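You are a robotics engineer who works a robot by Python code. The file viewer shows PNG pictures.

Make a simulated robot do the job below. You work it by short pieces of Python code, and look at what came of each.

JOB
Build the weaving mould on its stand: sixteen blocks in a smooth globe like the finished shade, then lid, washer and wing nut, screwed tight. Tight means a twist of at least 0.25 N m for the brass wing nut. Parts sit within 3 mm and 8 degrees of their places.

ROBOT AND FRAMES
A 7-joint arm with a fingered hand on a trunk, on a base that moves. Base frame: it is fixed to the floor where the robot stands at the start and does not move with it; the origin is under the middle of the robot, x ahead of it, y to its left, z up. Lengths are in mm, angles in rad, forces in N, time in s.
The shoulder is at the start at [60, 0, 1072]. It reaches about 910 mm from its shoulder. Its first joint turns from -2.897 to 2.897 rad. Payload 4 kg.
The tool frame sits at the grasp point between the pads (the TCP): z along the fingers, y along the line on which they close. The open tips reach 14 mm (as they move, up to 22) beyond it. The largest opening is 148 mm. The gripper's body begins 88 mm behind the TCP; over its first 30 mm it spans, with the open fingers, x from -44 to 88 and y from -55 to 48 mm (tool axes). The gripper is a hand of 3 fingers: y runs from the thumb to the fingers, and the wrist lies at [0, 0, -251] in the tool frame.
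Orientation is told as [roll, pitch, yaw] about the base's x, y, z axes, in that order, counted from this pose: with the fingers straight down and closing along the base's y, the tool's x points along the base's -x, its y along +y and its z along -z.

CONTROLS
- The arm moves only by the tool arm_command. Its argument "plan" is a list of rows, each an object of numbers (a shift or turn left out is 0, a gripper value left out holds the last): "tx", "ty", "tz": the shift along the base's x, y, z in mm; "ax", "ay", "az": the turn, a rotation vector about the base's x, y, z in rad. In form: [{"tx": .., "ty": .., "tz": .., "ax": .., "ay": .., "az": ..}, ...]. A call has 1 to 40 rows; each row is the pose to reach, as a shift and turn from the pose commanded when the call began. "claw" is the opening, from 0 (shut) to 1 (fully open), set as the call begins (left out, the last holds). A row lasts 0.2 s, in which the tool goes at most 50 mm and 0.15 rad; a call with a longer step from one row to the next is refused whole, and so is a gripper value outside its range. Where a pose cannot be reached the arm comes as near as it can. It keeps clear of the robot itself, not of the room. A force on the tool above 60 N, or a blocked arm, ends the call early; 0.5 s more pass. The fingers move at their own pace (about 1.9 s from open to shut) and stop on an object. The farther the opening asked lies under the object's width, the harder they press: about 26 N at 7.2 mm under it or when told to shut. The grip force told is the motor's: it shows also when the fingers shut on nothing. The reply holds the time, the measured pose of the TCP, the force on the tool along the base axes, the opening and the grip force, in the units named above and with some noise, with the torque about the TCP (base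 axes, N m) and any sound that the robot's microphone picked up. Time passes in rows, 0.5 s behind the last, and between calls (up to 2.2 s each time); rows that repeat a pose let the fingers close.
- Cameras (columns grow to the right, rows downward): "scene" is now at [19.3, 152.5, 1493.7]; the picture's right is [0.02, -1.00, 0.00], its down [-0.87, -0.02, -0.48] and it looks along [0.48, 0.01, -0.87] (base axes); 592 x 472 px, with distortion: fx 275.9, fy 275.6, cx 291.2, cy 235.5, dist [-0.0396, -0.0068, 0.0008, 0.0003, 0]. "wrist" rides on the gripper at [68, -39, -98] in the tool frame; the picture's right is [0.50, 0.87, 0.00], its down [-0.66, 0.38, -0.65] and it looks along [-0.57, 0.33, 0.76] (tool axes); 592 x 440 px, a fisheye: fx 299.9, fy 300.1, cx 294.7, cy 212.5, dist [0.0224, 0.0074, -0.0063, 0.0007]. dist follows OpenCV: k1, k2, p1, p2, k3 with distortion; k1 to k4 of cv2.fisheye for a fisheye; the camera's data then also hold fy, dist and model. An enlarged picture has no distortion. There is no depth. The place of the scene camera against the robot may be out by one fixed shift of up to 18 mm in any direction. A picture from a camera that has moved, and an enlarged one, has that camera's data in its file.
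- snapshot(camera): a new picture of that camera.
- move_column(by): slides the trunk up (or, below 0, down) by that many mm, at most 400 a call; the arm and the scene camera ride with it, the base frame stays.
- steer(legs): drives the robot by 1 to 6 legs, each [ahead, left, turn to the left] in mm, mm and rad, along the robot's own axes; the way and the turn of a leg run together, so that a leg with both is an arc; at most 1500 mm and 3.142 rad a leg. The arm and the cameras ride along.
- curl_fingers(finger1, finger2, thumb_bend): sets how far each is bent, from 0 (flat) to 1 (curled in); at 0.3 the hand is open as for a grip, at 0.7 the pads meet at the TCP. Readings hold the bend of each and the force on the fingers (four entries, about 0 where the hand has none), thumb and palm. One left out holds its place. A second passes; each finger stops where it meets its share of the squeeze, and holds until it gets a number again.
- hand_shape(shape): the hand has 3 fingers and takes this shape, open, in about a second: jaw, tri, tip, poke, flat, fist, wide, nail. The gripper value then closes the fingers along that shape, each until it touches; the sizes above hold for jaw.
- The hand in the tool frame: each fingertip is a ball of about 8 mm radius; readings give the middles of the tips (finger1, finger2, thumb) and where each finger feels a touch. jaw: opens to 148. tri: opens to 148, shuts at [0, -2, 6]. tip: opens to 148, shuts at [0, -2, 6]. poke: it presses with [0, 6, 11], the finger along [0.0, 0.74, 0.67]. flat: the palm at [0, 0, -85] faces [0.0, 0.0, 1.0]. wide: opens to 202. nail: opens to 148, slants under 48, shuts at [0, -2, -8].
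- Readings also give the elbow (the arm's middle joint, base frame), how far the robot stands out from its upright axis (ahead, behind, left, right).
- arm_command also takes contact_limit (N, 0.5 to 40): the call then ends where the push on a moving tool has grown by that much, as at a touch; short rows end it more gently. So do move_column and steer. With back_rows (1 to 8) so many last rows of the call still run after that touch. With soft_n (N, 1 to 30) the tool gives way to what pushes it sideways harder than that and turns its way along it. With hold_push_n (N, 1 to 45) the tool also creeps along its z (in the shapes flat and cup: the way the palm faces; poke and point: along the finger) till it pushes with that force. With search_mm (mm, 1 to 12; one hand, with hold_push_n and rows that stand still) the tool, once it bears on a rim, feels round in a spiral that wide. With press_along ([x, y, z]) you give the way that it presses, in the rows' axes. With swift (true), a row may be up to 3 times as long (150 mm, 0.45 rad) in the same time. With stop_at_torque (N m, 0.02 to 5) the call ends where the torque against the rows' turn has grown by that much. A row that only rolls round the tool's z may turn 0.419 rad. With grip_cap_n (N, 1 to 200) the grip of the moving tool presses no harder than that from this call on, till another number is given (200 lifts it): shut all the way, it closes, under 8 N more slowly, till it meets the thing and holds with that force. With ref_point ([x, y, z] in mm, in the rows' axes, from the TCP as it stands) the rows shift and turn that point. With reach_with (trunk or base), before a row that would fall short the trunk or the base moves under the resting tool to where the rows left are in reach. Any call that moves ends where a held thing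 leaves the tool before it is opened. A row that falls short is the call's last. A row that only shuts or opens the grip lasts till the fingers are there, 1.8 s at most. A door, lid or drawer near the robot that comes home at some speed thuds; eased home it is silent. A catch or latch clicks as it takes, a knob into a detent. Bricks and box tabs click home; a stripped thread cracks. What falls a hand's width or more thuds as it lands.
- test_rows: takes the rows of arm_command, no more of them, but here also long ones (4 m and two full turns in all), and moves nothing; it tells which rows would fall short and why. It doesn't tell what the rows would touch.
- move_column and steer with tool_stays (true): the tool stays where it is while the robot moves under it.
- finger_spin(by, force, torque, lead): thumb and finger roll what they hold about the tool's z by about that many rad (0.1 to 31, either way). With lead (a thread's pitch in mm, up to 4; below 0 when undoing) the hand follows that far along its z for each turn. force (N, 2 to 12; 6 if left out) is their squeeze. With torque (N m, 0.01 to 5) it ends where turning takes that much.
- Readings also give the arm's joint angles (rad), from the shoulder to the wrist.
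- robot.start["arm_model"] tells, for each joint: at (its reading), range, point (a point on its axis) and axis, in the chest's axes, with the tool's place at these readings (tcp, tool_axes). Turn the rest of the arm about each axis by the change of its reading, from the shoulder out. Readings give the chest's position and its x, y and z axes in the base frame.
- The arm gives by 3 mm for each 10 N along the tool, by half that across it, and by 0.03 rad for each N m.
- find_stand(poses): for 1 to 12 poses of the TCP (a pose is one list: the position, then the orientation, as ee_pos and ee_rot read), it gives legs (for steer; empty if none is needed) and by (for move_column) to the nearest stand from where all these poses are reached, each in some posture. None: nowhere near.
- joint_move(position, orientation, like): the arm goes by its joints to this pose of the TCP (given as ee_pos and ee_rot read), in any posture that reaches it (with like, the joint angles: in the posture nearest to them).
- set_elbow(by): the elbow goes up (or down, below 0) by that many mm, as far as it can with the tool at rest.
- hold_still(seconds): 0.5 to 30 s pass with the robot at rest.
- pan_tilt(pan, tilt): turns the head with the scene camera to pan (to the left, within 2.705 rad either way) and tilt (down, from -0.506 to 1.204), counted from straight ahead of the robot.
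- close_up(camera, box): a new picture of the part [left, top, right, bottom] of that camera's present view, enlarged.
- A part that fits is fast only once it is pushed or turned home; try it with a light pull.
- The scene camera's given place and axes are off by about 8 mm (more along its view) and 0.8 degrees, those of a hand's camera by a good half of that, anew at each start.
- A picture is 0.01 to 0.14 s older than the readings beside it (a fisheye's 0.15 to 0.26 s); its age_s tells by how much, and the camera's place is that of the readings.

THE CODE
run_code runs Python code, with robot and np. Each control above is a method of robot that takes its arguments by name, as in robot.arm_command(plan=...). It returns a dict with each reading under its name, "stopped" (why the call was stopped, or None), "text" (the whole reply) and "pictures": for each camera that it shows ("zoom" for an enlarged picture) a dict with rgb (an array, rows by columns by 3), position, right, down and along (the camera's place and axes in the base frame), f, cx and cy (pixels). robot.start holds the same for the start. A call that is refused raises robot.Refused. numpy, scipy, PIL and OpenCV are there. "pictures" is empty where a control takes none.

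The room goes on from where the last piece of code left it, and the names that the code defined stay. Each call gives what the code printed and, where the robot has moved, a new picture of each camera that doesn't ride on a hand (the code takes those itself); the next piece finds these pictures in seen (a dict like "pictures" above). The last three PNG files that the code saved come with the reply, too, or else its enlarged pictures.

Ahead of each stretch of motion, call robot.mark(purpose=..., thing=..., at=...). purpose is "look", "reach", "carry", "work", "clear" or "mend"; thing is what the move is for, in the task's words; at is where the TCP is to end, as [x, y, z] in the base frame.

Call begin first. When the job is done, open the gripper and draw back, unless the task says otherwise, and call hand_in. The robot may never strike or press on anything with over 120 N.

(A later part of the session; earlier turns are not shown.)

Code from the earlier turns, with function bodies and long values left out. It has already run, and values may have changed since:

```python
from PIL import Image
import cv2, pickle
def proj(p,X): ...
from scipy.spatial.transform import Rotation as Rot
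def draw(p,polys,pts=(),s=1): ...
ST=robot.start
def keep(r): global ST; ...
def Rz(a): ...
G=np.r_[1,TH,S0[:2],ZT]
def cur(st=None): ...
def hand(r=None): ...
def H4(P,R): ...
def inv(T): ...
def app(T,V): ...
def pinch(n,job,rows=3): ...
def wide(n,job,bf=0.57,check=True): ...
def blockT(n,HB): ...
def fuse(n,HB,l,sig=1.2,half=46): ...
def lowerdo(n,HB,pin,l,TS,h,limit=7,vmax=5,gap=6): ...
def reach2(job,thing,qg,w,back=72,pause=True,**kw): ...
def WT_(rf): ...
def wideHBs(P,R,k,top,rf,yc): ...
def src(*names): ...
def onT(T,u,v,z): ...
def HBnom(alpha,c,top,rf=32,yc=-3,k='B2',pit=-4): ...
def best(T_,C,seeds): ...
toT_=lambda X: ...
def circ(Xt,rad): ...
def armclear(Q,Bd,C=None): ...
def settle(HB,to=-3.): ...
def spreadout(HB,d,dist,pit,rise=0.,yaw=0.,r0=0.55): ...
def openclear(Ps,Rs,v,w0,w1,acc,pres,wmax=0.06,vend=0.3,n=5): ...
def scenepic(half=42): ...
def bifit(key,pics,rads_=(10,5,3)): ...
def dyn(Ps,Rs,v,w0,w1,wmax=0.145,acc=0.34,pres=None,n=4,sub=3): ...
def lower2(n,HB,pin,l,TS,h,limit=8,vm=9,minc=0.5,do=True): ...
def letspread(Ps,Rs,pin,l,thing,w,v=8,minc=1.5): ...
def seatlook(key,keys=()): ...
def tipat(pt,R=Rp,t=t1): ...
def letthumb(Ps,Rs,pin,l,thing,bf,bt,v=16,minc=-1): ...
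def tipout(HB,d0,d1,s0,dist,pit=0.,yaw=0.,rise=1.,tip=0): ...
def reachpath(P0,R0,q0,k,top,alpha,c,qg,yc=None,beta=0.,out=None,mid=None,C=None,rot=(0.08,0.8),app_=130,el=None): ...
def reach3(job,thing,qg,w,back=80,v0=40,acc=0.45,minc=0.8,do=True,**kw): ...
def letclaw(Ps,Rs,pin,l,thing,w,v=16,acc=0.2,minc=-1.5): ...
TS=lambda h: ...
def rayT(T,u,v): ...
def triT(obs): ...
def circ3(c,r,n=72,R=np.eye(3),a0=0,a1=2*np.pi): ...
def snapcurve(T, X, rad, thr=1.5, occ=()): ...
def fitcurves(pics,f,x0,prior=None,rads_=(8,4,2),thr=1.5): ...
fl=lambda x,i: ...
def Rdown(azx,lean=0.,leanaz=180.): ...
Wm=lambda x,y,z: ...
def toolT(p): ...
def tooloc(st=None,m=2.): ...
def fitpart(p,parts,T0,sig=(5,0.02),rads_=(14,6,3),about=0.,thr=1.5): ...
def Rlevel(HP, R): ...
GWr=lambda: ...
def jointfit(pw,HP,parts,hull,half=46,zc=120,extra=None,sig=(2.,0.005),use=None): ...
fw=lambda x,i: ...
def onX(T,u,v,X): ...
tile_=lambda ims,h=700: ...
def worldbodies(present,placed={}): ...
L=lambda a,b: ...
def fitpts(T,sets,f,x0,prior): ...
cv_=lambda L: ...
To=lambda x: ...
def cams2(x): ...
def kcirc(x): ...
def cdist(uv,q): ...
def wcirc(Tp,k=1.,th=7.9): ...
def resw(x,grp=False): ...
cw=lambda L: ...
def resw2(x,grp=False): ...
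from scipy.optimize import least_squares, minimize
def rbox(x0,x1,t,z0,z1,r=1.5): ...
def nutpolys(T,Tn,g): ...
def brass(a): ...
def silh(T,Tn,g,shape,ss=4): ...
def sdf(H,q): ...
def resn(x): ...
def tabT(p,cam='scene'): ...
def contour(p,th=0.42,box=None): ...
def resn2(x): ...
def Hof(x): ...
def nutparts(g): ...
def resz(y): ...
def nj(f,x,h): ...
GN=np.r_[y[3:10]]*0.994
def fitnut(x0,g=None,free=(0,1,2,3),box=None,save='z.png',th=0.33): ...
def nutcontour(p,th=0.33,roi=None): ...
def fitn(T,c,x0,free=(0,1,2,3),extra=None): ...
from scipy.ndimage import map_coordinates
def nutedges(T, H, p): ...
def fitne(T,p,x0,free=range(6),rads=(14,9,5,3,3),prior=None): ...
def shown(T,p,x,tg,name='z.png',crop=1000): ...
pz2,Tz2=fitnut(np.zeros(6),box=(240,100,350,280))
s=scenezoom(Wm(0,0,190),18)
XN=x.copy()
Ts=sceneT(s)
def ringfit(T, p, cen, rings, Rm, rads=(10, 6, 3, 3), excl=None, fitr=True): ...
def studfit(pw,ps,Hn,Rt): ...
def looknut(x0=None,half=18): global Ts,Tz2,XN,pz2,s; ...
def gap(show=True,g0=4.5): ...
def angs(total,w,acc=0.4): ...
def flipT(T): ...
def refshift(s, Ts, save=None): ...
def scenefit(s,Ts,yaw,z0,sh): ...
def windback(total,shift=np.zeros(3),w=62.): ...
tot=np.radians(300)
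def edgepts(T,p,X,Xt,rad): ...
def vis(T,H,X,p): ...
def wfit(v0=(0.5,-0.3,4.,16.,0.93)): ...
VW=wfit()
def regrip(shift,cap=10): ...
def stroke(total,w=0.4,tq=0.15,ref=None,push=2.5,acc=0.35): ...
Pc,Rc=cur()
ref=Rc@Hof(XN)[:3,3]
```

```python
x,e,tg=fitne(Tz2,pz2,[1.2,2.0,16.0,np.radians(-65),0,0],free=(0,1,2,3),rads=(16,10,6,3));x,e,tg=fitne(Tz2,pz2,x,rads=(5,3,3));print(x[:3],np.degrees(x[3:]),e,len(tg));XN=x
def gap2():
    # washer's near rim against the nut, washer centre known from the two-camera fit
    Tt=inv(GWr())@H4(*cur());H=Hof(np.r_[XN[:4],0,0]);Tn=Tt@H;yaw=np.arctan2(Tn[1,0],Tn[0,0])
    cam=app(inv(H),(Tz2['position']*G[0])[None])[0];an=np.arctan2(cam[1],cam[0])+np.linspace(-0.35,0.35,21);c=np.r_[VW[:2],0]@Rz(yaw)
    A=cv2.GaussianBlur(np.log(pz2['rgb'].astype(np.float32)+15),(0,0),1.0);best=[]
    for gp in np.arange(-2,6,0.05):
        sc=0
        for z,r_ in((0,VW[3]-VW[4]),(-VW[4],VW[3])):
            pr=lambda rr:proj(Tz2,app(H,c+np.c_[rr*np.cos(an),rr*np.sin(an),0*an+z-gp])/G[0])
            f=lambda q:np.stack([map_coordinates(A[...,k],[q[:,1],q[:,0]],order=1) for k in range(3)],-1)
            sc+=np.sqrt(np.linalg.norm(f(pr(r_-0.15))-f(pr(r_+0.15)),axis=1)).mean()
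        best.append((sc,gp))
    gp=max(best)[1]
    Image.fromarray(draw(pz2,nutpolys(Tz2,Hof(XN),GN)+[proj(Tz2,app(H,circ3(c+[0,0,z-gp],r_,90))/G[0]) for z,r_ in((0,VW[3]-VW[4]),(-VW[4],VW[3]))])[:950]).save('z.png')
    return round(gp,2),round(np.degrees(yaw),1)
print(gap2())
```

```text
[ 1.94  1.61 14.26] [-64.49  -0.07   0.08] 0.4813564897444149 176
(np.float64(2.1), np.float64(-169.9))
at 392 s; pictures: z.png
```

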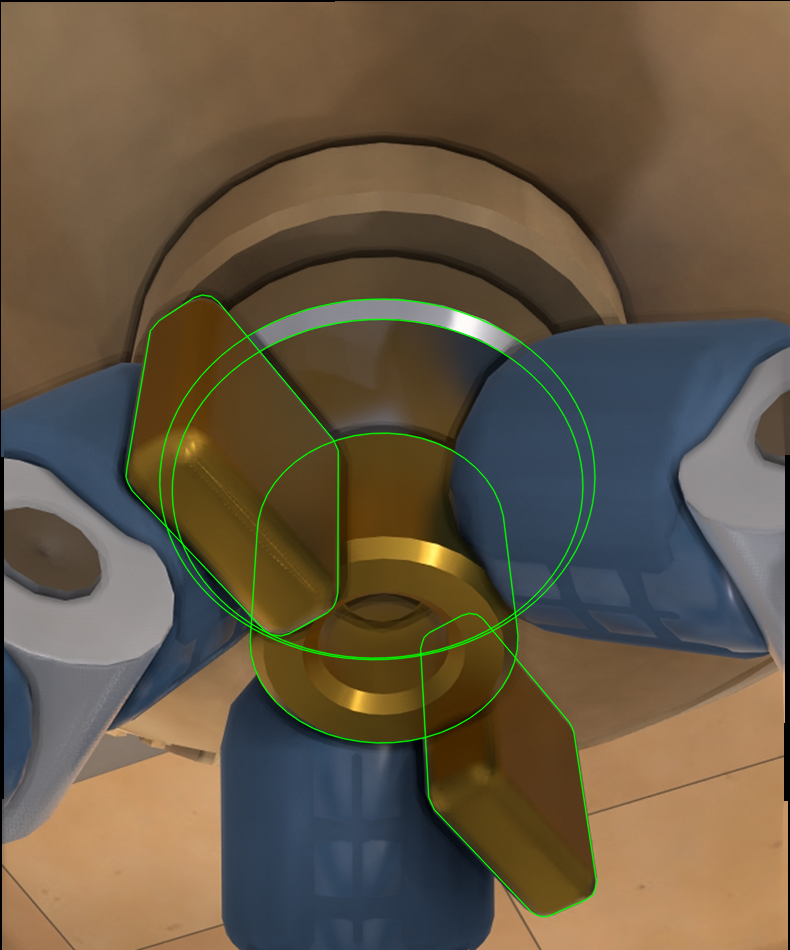

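```python
Pc,Rc=cur()
robot.mark(purpose='work',thing='wing nut',at=list(Pc+[0,0,1.5]))
tot=2*np.pi+np.radians(4.5)
windback(tot,np.r_[0,0,1.5])
looknut(np.r_[0,0,16,np.radians(-60),0,0]);print(gap2());VW2=wfit(np.r_[VW[:2],2.1,VW[3:]])
```

```text
None 398.7 [594.1, 76.7, 948.5] [-0.007, -0.002, 2.553] [-0.042, 0.555, 0.873, 1.815, -0.499, 1.002, -2.737] [-0.1, -0.4, -0.9] [6.283, -0.698]
nut in tool [ 0.52  0.54 14.24] [-60.34   0.04  -0.16] 0.49 247
(np.float64(2.05), np.float64(-169.1))
scene nut [   1.76   -0.5  -173.3 ] 0.4993033785494782
washer dx dy gap r chamfer [ 1.07 -0.19  1.94 16.17  1.  ] 0.49897947681788657
at 399 s; pictures: scene, z.png, s.png
```

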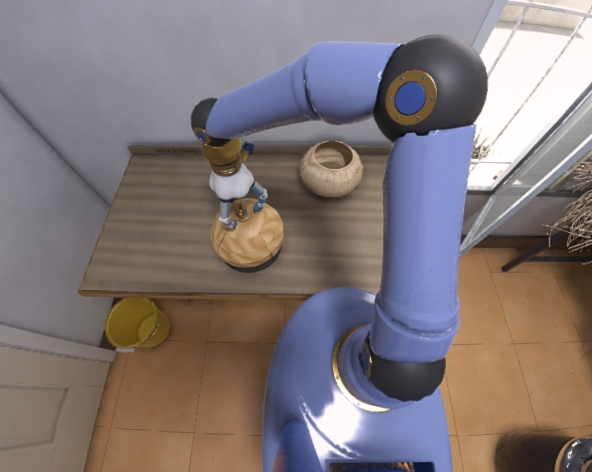

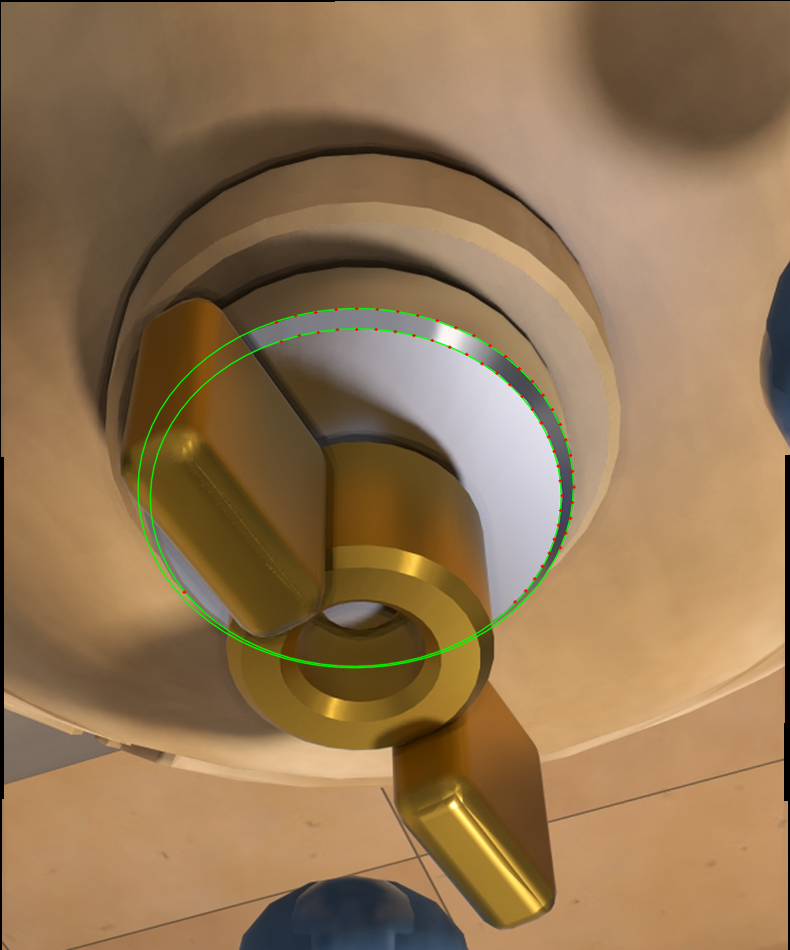

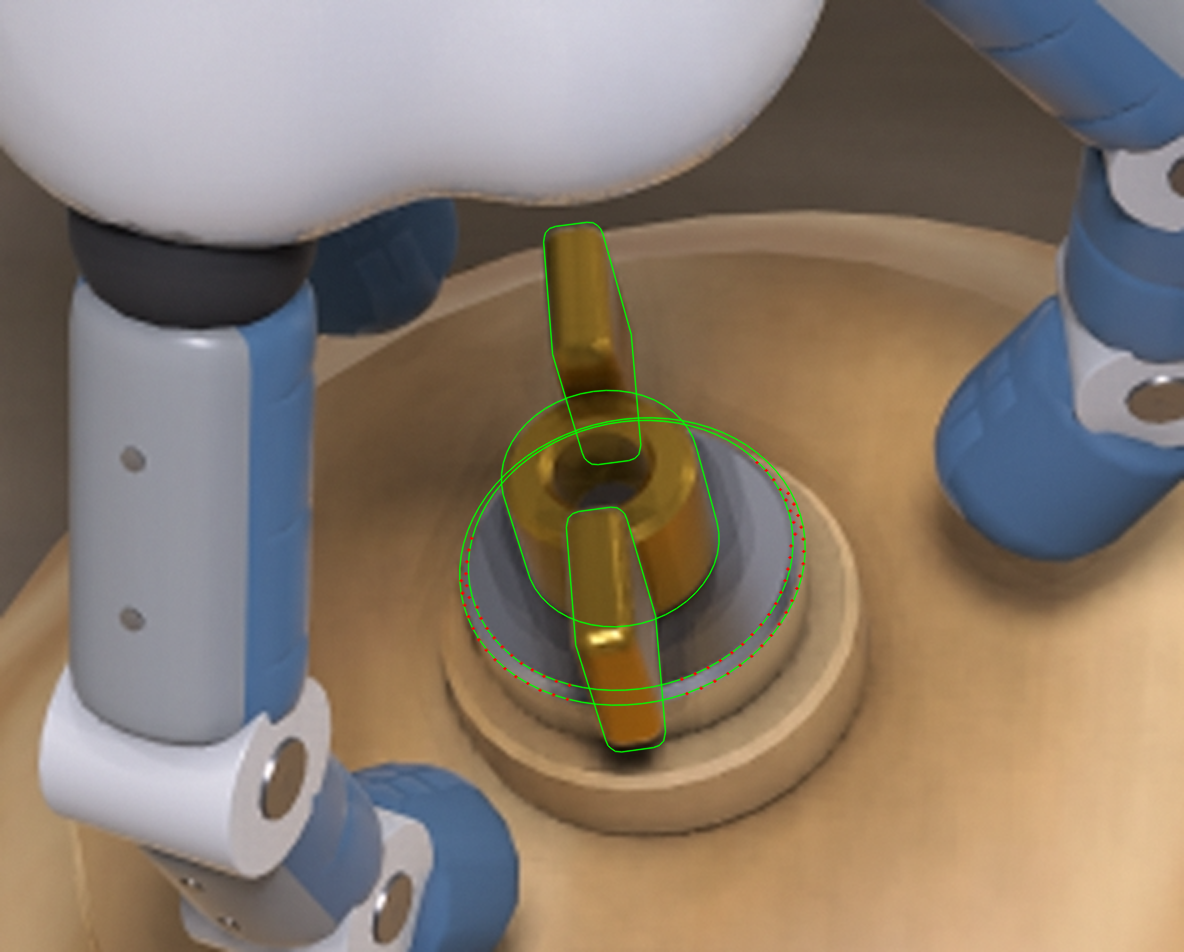

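```python
def regrip(shift,cap=10):
    row=dict(tx=shift[0],ty=shift[1],tz=shift[2]);r=keep(robot.arm_command(plan=[row]*6,claw=0,grip_cap_n=cap));print(r['stopped'],r['time_s'],r['wrist_force'],r['moment']);hand()
Pc,Rc=cur();ref=Rc@Hof(XN)[:3,3]
robot.mark(purpose='work',thing='wing nut',at=list(Pc+[ref[0],ref[1],1.]))
regrip(np.r_[ref[:2],2.4],12)
if ST['grip_force']>4:
    stroke(2*np.pi,w=0.34,tq=0.12,push=1.5)
    looknut(np.r_[1.5,1.2,15.5,np.radians(-63),0,0]);print(gap2())
```

```text
None 400.3 [-0.5, 1.9, -0.6] [0.04, -0.02, 0.02]
{'width': 23.0, 'grip_force': 0.1, 'bend': [0.63, 0.63, 0.65], 'finger forces': [0.0, 0.0, 0.0, 0.0, 0.9, 0.0], 'fingertips': [[18.4, 11.4, 5.7], [-18.9, 11.3, 6.0], [-1.1, -17.7, 5.6]], 'touch': [None, None, [5.9, -14.1, 5.1]]}
at 400 s; pictures: scene
```

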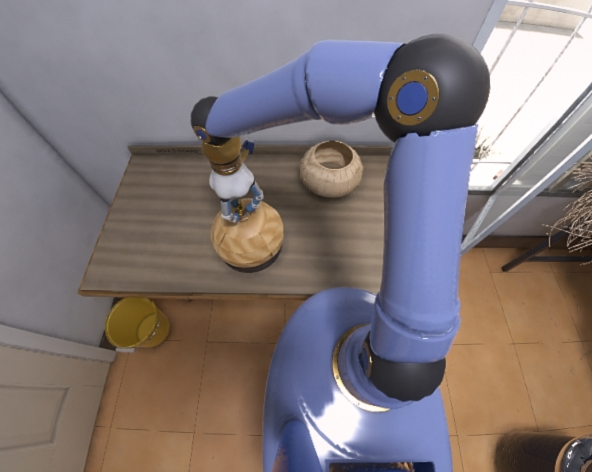

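```python
stroke(2*np.pi,w=0.34,tq=0.12,push=1.5,acc=0.25)
looknut(np.r_[1.5,1.2,15.5,np.radians(-63),0,0]);print(gap2())
```

```text
stopped: None 405.1 [593.5, 78.6, 948.3] [-0.007, -0.003, 2.542] q [-1.052, 0.44, -0.438, 1.817, 0.232, 0.929, 2.958] F [-4.0, 0.9, 3.4] M [-0.03, -0.01, 0.02] [0.698, -6.283] {}
{'width': 19.1, 'grip_force': 12.1, 'bend': [0.66, 0.68, 0.65], 'finger forces': [12.6, 9.8, 0.1, 0.1, 10.9, 0.0], 'fingertips': [[12.9, 7.8, 4.6], [-11.6, 5.6, 3.8], [-0.9, -13.9, 4.3]], 'touch': [[9.4, 5.2, 5.1], [-5.0, 3.2, 4.0], [3.6, -9.5, 4.4]]}
nut in tool [ 0.9   0.43 14.73] [-60.68  -0.21   0.05] 0.49 167
(np.float64(0.8), np.float64(-169.4))
at 405 s; pictures: scene, s.png, z.png
```

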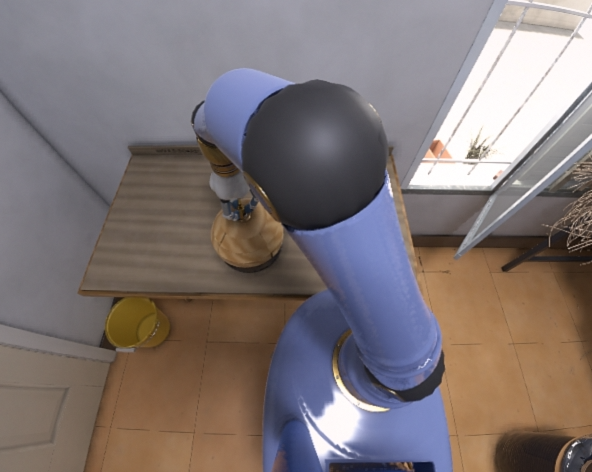

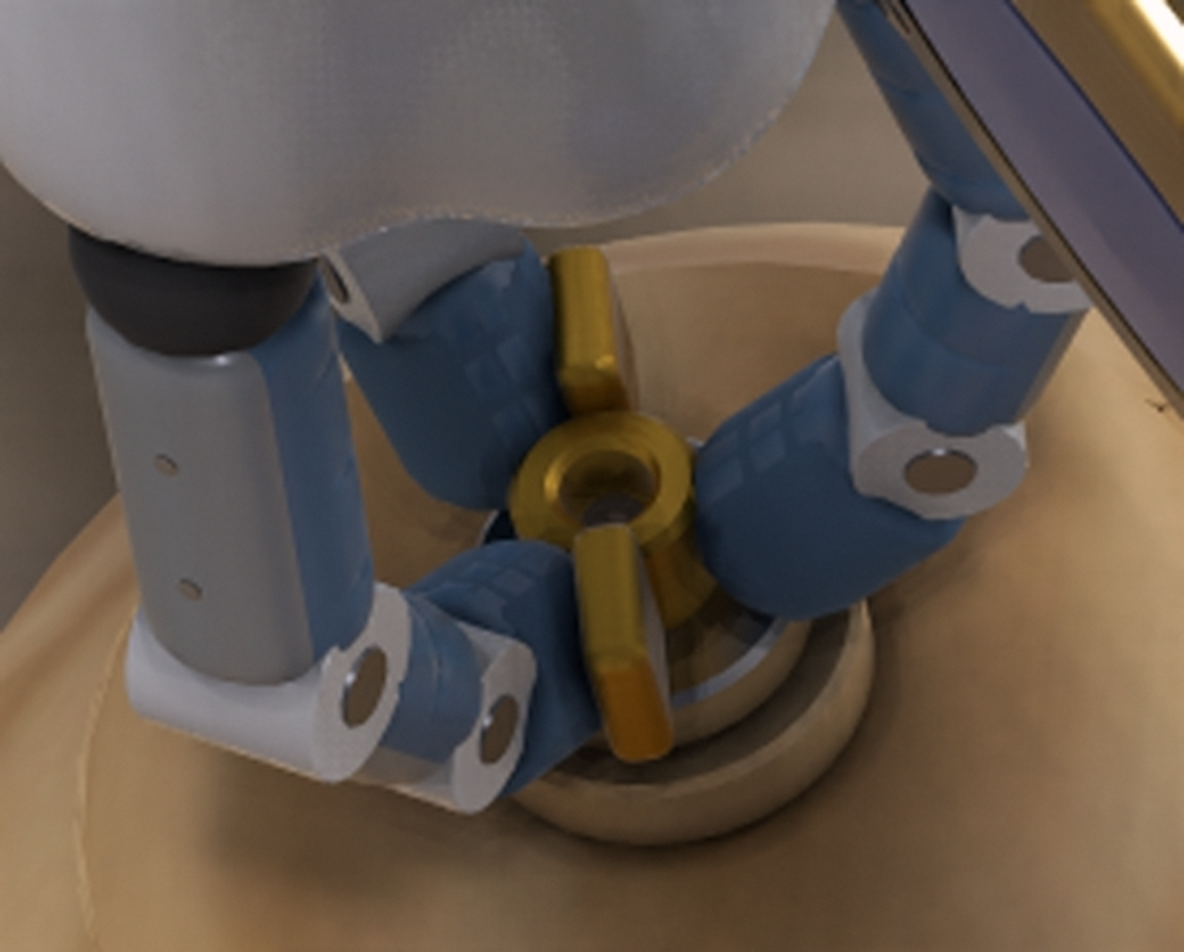

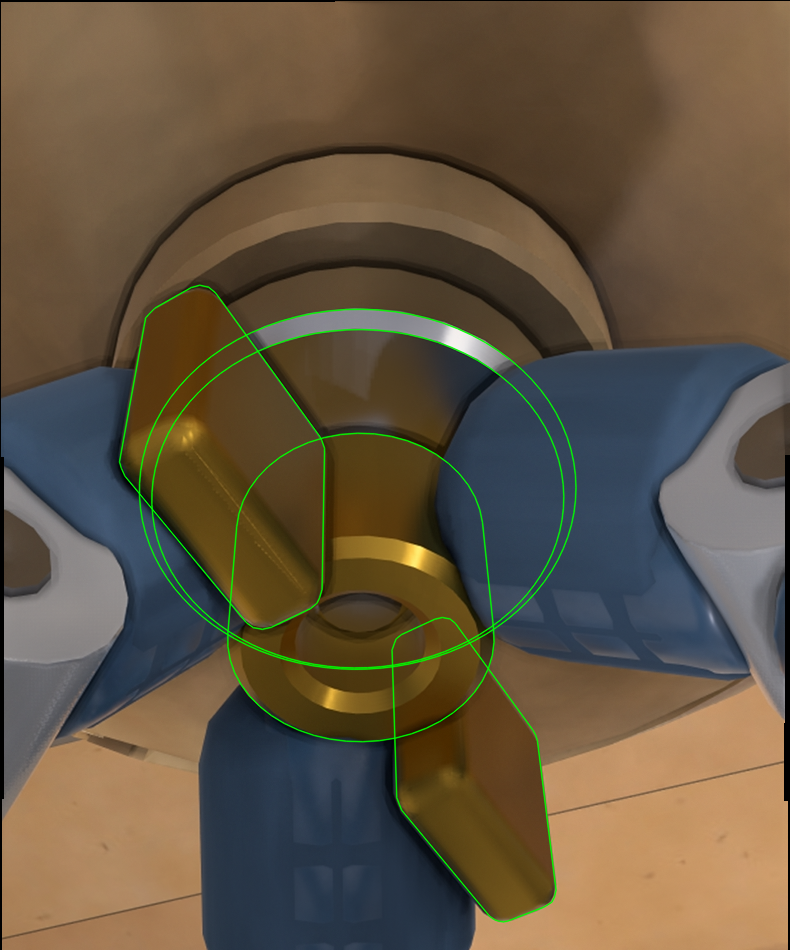

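```python
Pc,Rc=cur()
robot.mark(purpose='work',thing='wing nut',at=list(Pc+[0,0,2.5]))
windback(2*np.pi,np.r_[0,0,2.5])
looknut(np.r_[0,0,16,np.radians(-60),0,0]);print(gap2());VW2=wfit(np.r_[VW[:2],0.8,VW[3:]])
```

```text
None 411.4 [595.1, 78.0, 950.1] [0.002, 0.0, 2.55] [-0.026, 0.569, 0.897, 1.806, -0.517, 1.021, -2.717] [0.3, -0.6, -0.2] [6.283, -0.698]
nut in tool [-0.69  0.08 16.46] [-60.58  -0.04  -0.29] 0.5 245
(np.float64(0.9), np.float64(-169.0))
scene nut [   2.57   -0.98 -173.3 ] 0.48750826614592
washer dx dy gap r chamfer [ 1.11 -0.23  0.81 16.11  1.  ] 0.5248640993665684
at 411 s; pictures: scene, z.png, s.png
```

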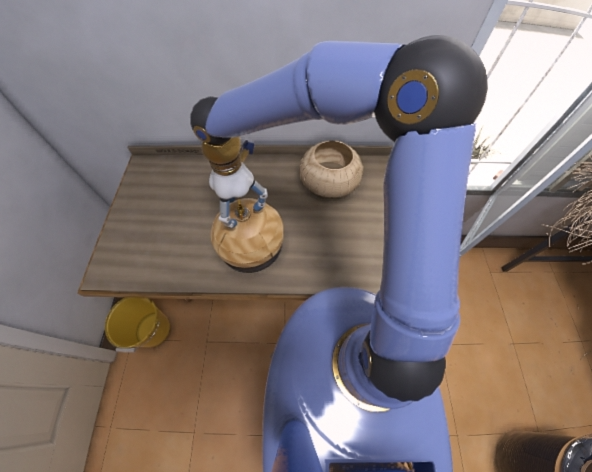

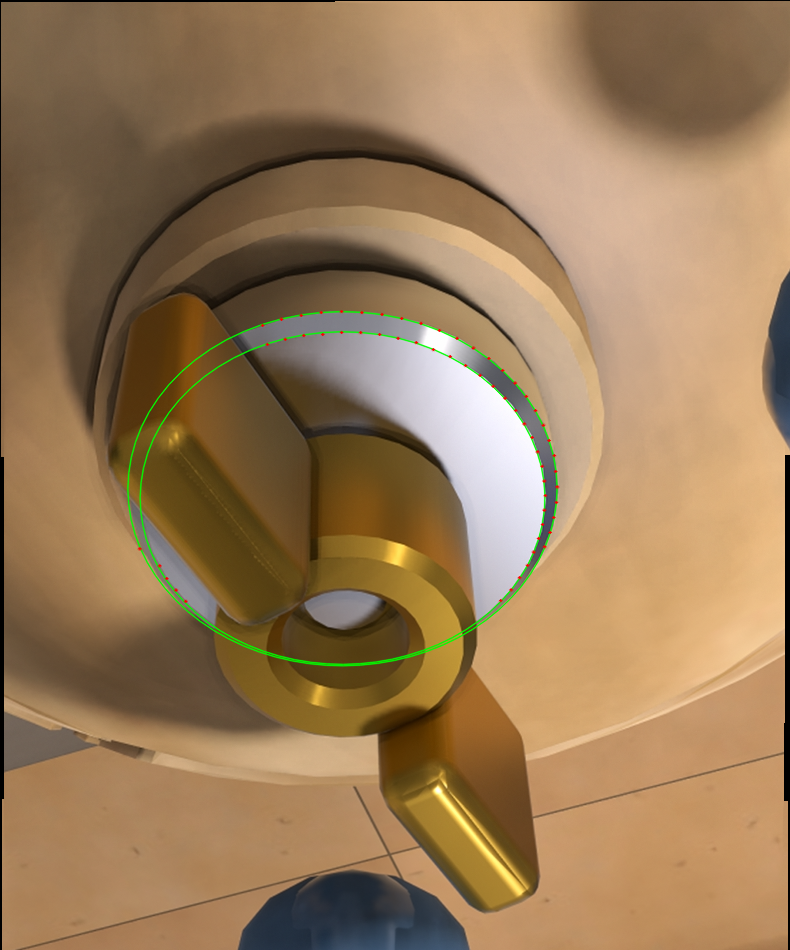

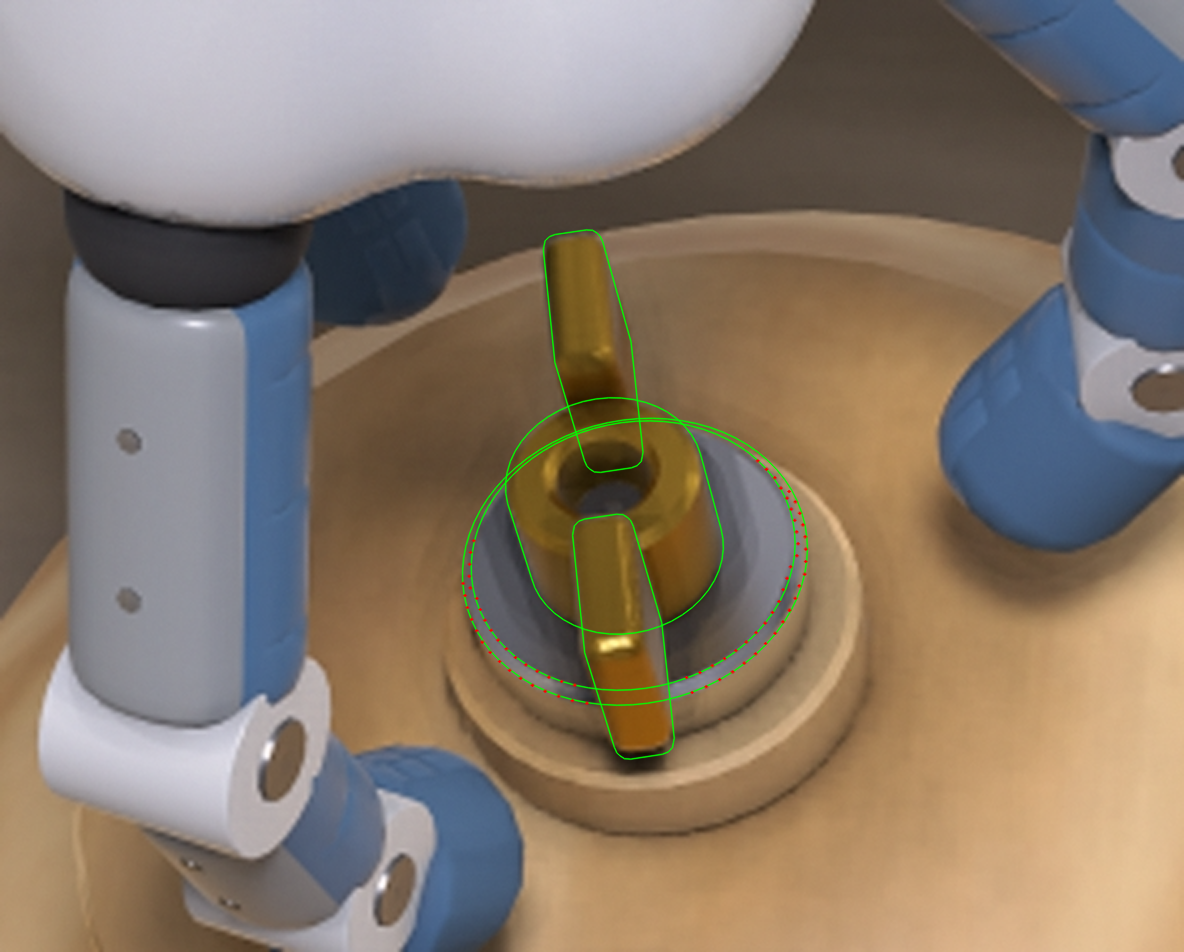

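```python
Pc,Rc=cur();ref=Rc@Hof(XN)[:3,3]
robot.mark(purpose='work',thing='wing nut',at=list(Pc+[ref[0],ref[1],-0.8]))
row=dict(tx=ref[0],ty=ref[1],tz=0.)
r=keep(robot.arm_command(plan=[row]*7,claw=0,grip_cap_n=18));print(r['stopped'],r['time_s'],r['wrist_force'],r['moment']);hand()
st=[0.06,0.14,0.22,0.26,0.26,0.26,0.24,0.2,0.16]+[0.12]*31;A=np.cumsum(st);z=np.r_[np.zeros(9),-1.25*(A[9:]-A[8])/(2*np.pi)]
Rs0=cur()[1]
r=keep(robot.arm_command(plan=[dict(az=-a,tz=t) for a,t in zip(A,z)],stop_at_torque=0.12));print(r['text'])
print('turned',np.degrees(-Rot.from_matrix(cur()[1]@Rs0.T).as_rotvec()[2])%360)
looknut(np.r_[0.5,0.4,16,np.radians(-64),0,0]);print(gap2())
```

```text
None 414.6 [-0.2, 4.2, -0.5] [0.02, 0.0, 0.04]
{'width': 12.1, 'grip_force': 18.1, 'bend': [0.66, 0.68, 0.67], 'finger forces': [15.6, 14.4, 0.0, 0.0, 19.0, 0.0], 'fingertips': [[13.4, 7.9, 5.0], [-10.5, 5.9, 5.1], [-0.6, -13.4, 6.1]], 'touch': [[9.9, 4.7, 4.8], [-5.8, 3.8, 4.6], [1.0, -7.6, 6.5]]}
time_s: 423.1
ee_pos: [592.8, 76.1, 948.6]
ee_rot: [-0.002, -0.004, -2.97]
wrist_force: [-2.9, 0.0, -0.1]
moment: [-0.01, 0.05, 0.05]
width: 11.7
grip_force: 17.6
shape: jaw
bend: [0.66, 0.68, 0.68]
finger forces: [17.0, 13.8, 0.0, 0.0, 19.9, 0.1]
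fingertips: [[14.5, 6.7, 5.1], [-10.7, 6.1, 4.2], [-0.6, -13.4, 6.1]]
touch: [[10.3, 5.1, 5.1], [-7.0, 3.6, 4.4], [0.7, -7.5, 5.1]]
joint angles: [-0.908, 0.419, -0.253, 1.812, 0.133, 0.929, 2.269]
elbow: [420.5, -143.6, 1365.0]
joints allow a turn about the tool's z of: [1.396, -6.283]
trunk travel left (down, up): [-506.0, 84.0]
robot x, y, heading: [287.1, -310.8, 0.276]
stands out: [498.0, 345.0, 349.0, 314.0]
chest position: [287.3, -310.3, 1071.0]
chest axes: [[0.9628, 0.2702, 0.0001], [-0.2702, 0.9628, -0.0004], [-0.0002, 0.0003, 1.0]]
head pan, tilt: [0.019, 1.065]
turned 316.158446273895
nut in tool [ 1.18  0.89 16.06] [-61.53   0.81  -0.32] 0.57 124
(np.float64(-0.45), np.float64(-124.4))
at 423 s; pictures: scene, s.png, z.png
```

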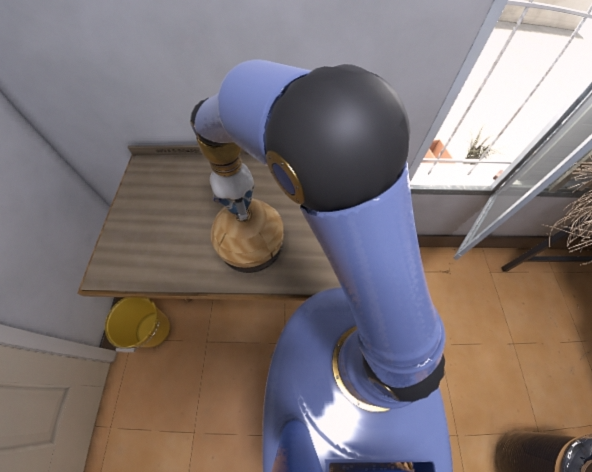

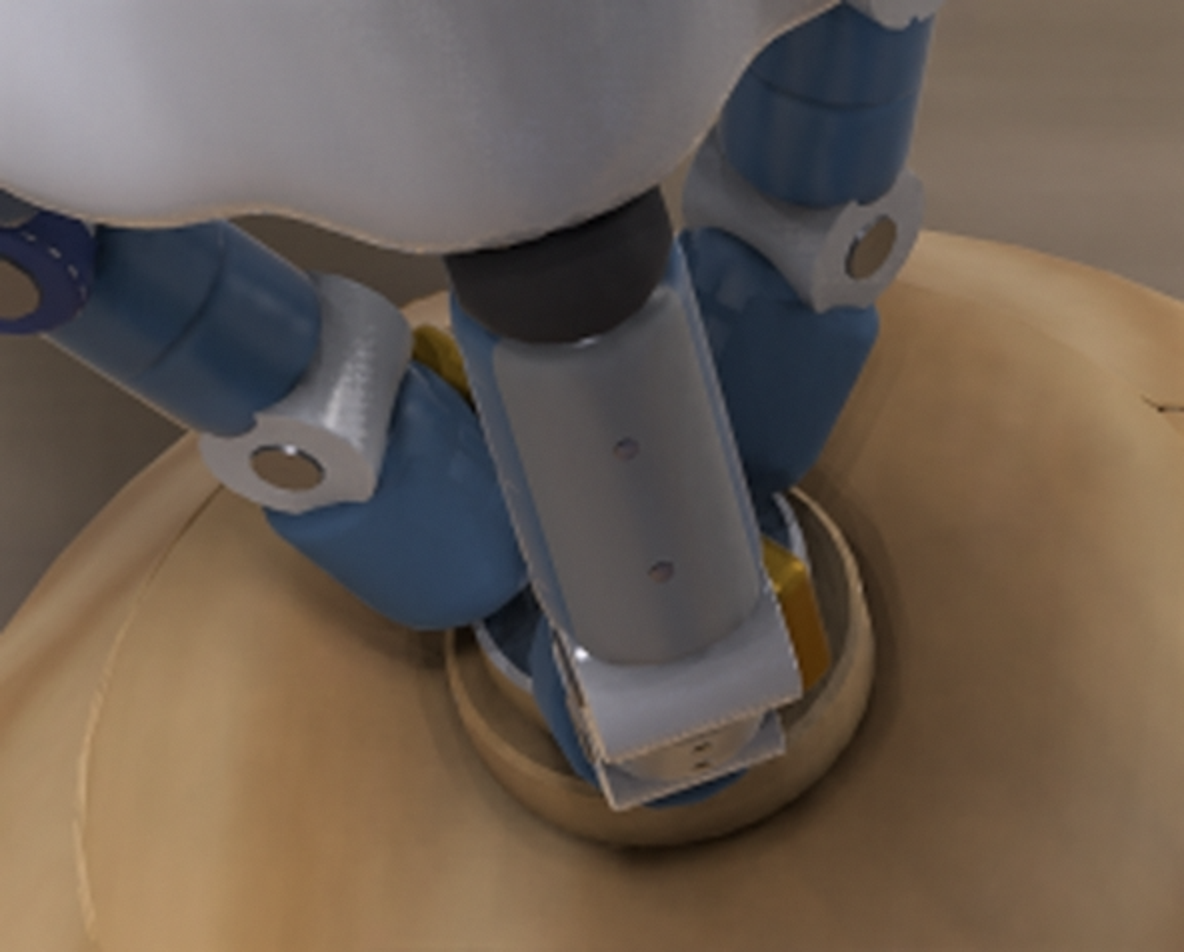

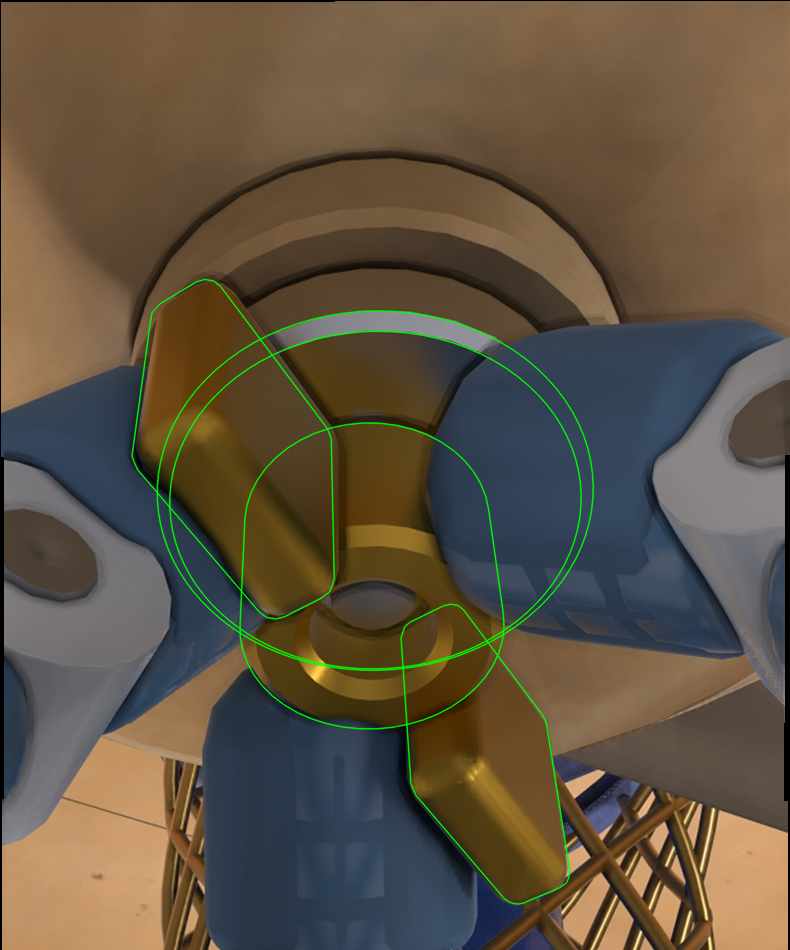

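```python
Rs0=cur()[1]
A=np.cumsum([0.04]+[0.06]*19)
r=keep(robot.arm_command(plan=[dict(az=-a,tz=-1.25*a/(2*np.pi)) for a in A],stop_at_torque=0.27));print(r['text'])
print('turned',np.degrees(-Rot.from_matrix(cur()[1]@Rs0.T).as_rotvec()[2])%360)
looknut(np.r_[1.2,0.9,16,np.radians(-64),0,0]);print(gap2())
```

```text
time_s: 427.6
ee_pos: [596.7, 78.5, 948.2]
ee_rot: [-0.005, -0.007, 2.127]
wrist_force: [2.4, 4.9, -0.2]
moment: [0.04, -0.04, 0.04]
width: 11.7
grip_force: 18.1
shape: jaw
bend: [0.66, 0.68, 0.67]
finger forces: [17.4, 13.9, 0.0, 0.0, 20.5, 0.1]
fingertips: [[14.5, 6.7, 5.1], [-11.1, 5.3, 4.2], [-0.6, -13.4, 6.1]]
touch: [[10.7, 5.0, 4.8], [-7.3, 3.3, 4.3], [0.8, -7.8, 5.6]]
joint angles: [-1.503, 0.67, -1.094, 1.815, 0.681, 1.079, 3.014]
elbow: [330.0, -70.4, 1328.2]
joints allow a turn about the tool's z of: [0.349, -6.283]
trunk travel left (down, up): [-506.0, 84.0]
robot x, y, heading: [287.2, -310.9, 0.276]
stands out: [482.0, 345.0, 342.0, 314.0]
chest position: [287.7, -310.2, 1071.1]
chest axes: [[0.9629, 0.27, -0.0003], [-0.27, 0.9629, -0.0004], [0.0002, 0.0004, 1.0]]
head pan, tilt: [0.019, 1.065]
turned 67.96425022065937
nut in tool [ 0.93  1.16 16.58] [-60.81  -0.26  -0.12] 0.51 151
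(np.float64(-0.05), np.float64(167.0))
at 428 s; pictures: scene, s.png, z.png
```

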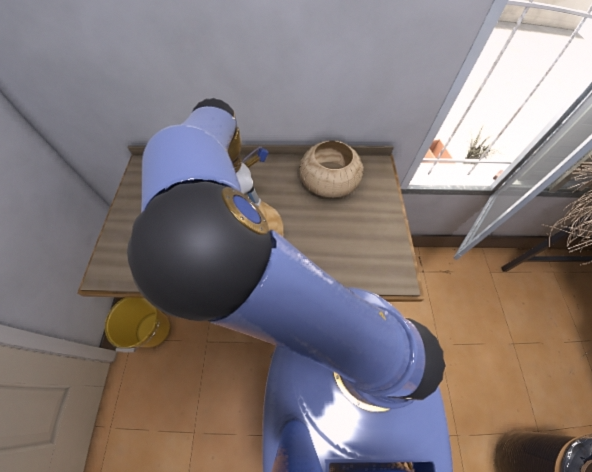

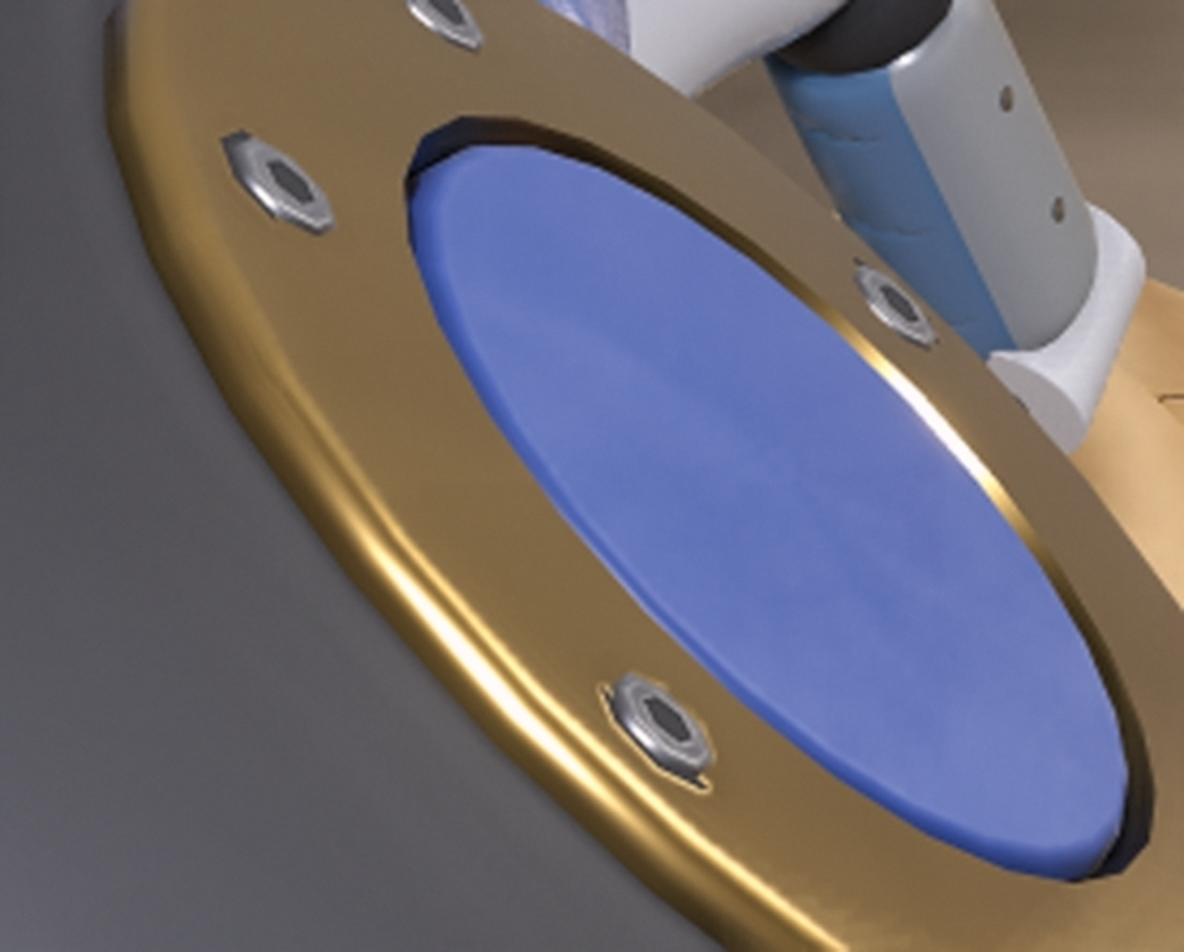

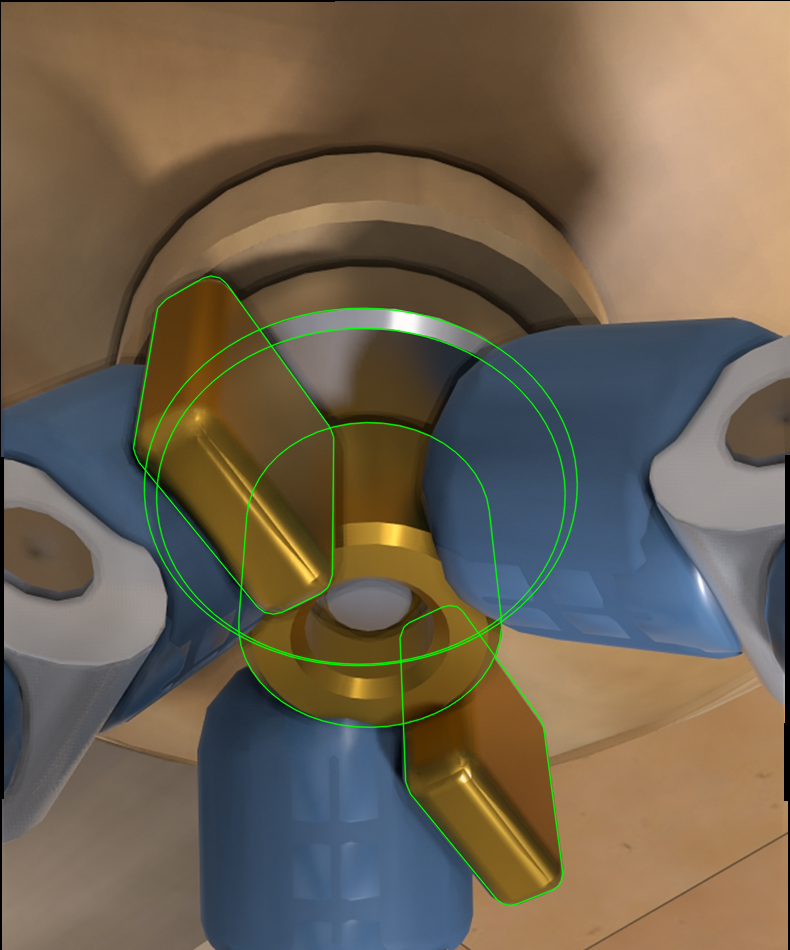

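```python
Pc,Rc=cur()
robot.mark(purpose='work',thing='wing nut',at=list(Pc+[0,0,0.5]))
tot=np.radians(300)
windback(tot,np.r_[0,0,0.5])
looknut(np.r_[0,0,16,XN[3]+tot-2*np.pi+np.pi,0,0]);print(gap2());VW2=wfit(np.r_[VW[:2],0.,VW[3:]])
```

```text
None 433.4 [594.3, 76.9, 948.0] [-0.003, 0.002, 1.085] [-0.707, 0.41, 0.003, 1.808, -0.005, 0.923, -1.669] [-0.1, -0.2, -0.6] [5.585, -2.094]
nut in tool [-1.08 -0.45 18.95] [57.83  2.24  2.2 ] 1.0 148
(np.float64(0.6), np.float64(-11.4))
scene nut [   3.85   -0.99 -173.3 ] 0.49882829750132385
washer dx dy gap r chamfer [ 1.45  0.34  1.11 16.49  1.03] 0.3763495095938937
at 433 s; pictures: scene, z.png, s.png
```

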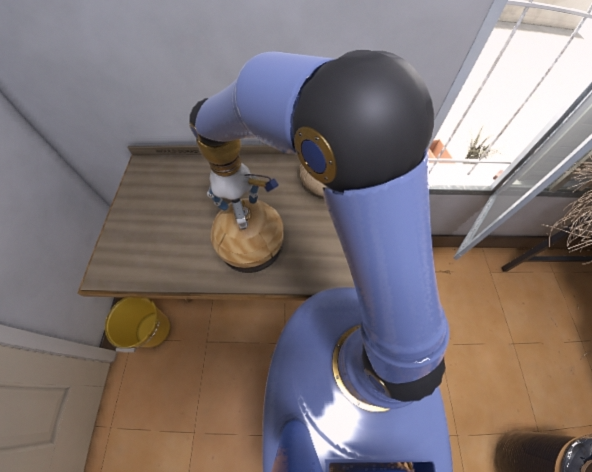

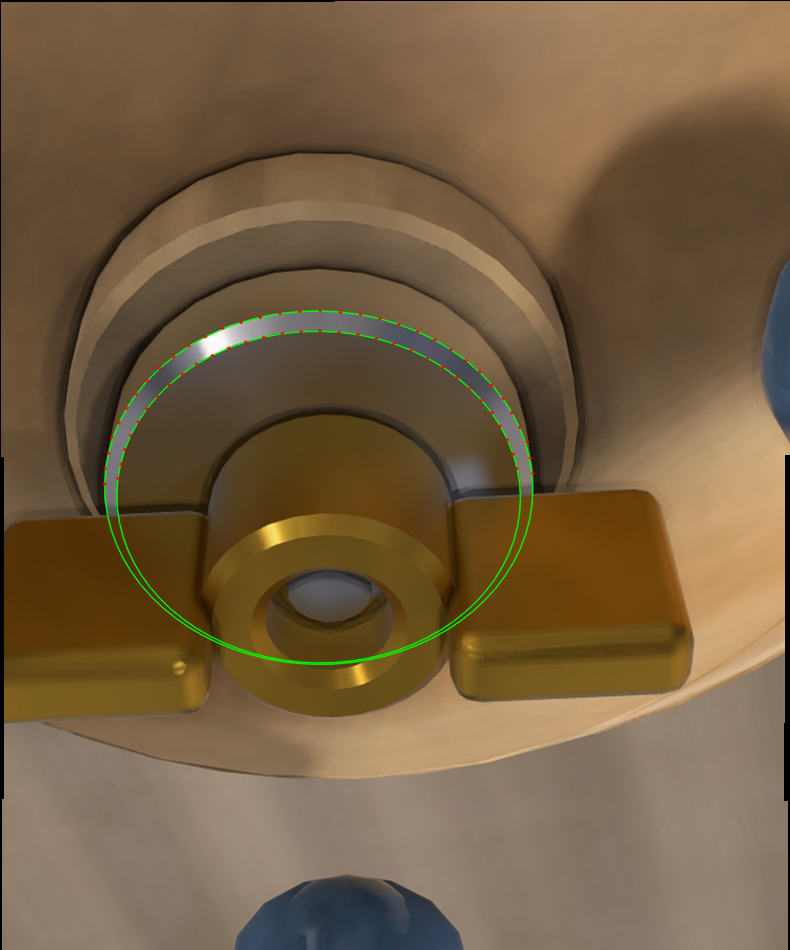

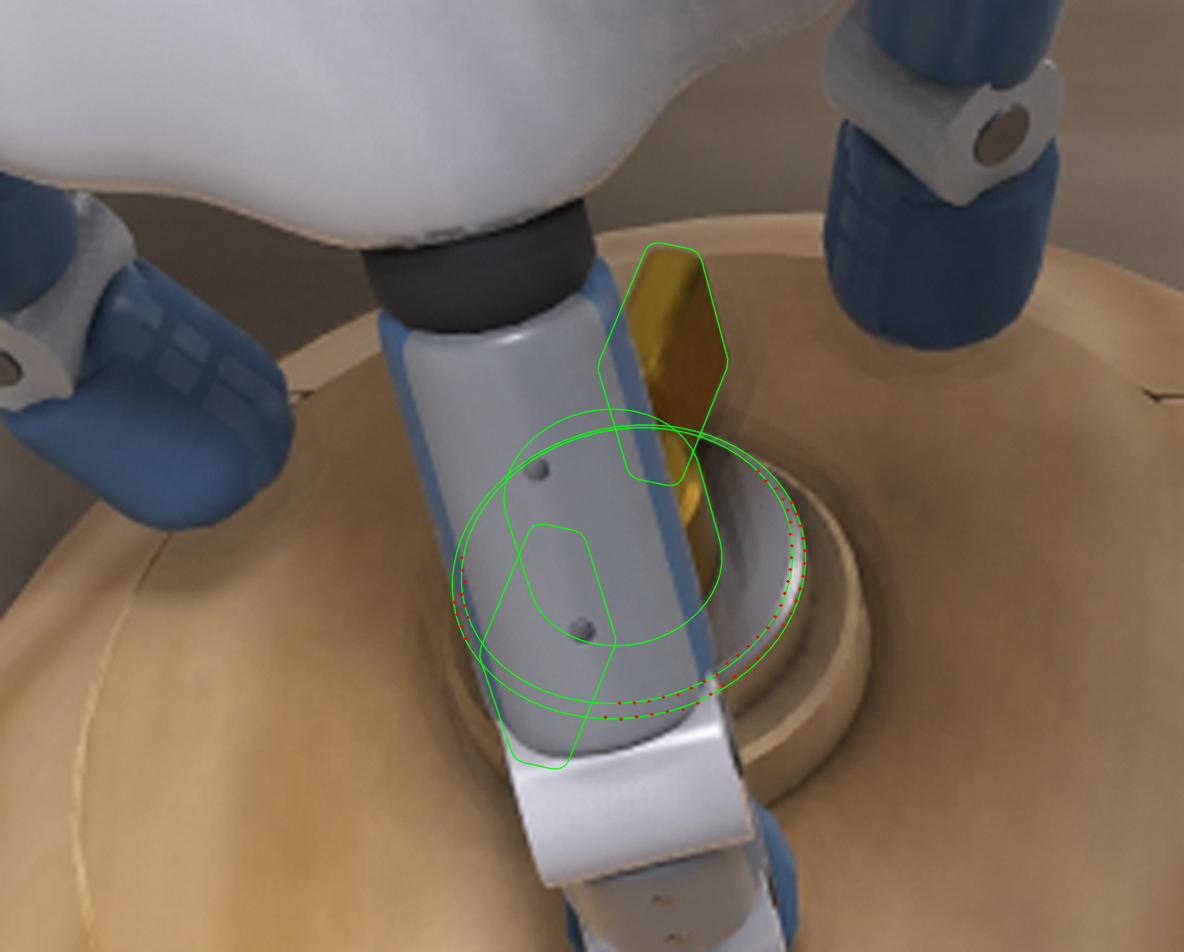

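```python
pz2,Tz2=fitnut(np.zeros(6),box=(215,110,365,280))
x,e,tg=fitne(Tz2,pz2,[-0.3,-0.8,16.5,np.radians(58),0,0],free=(0,1,2,3),rads=(16,10,6,3,3));x,e,tg=fitne(Tz2,pz2,x,rads=(4,3,3));print(x[:3],np.degrees(x[3:]),e,len(tg));XN=x
print(gap2())
```

```text
[-0.34 -1.34 17.53] [58.26 -0.12 -0.03] 0.4993075127390213 247
(np.float64(0.05), np.float64(-11.8))
at 433 s; pictures: z.png
```

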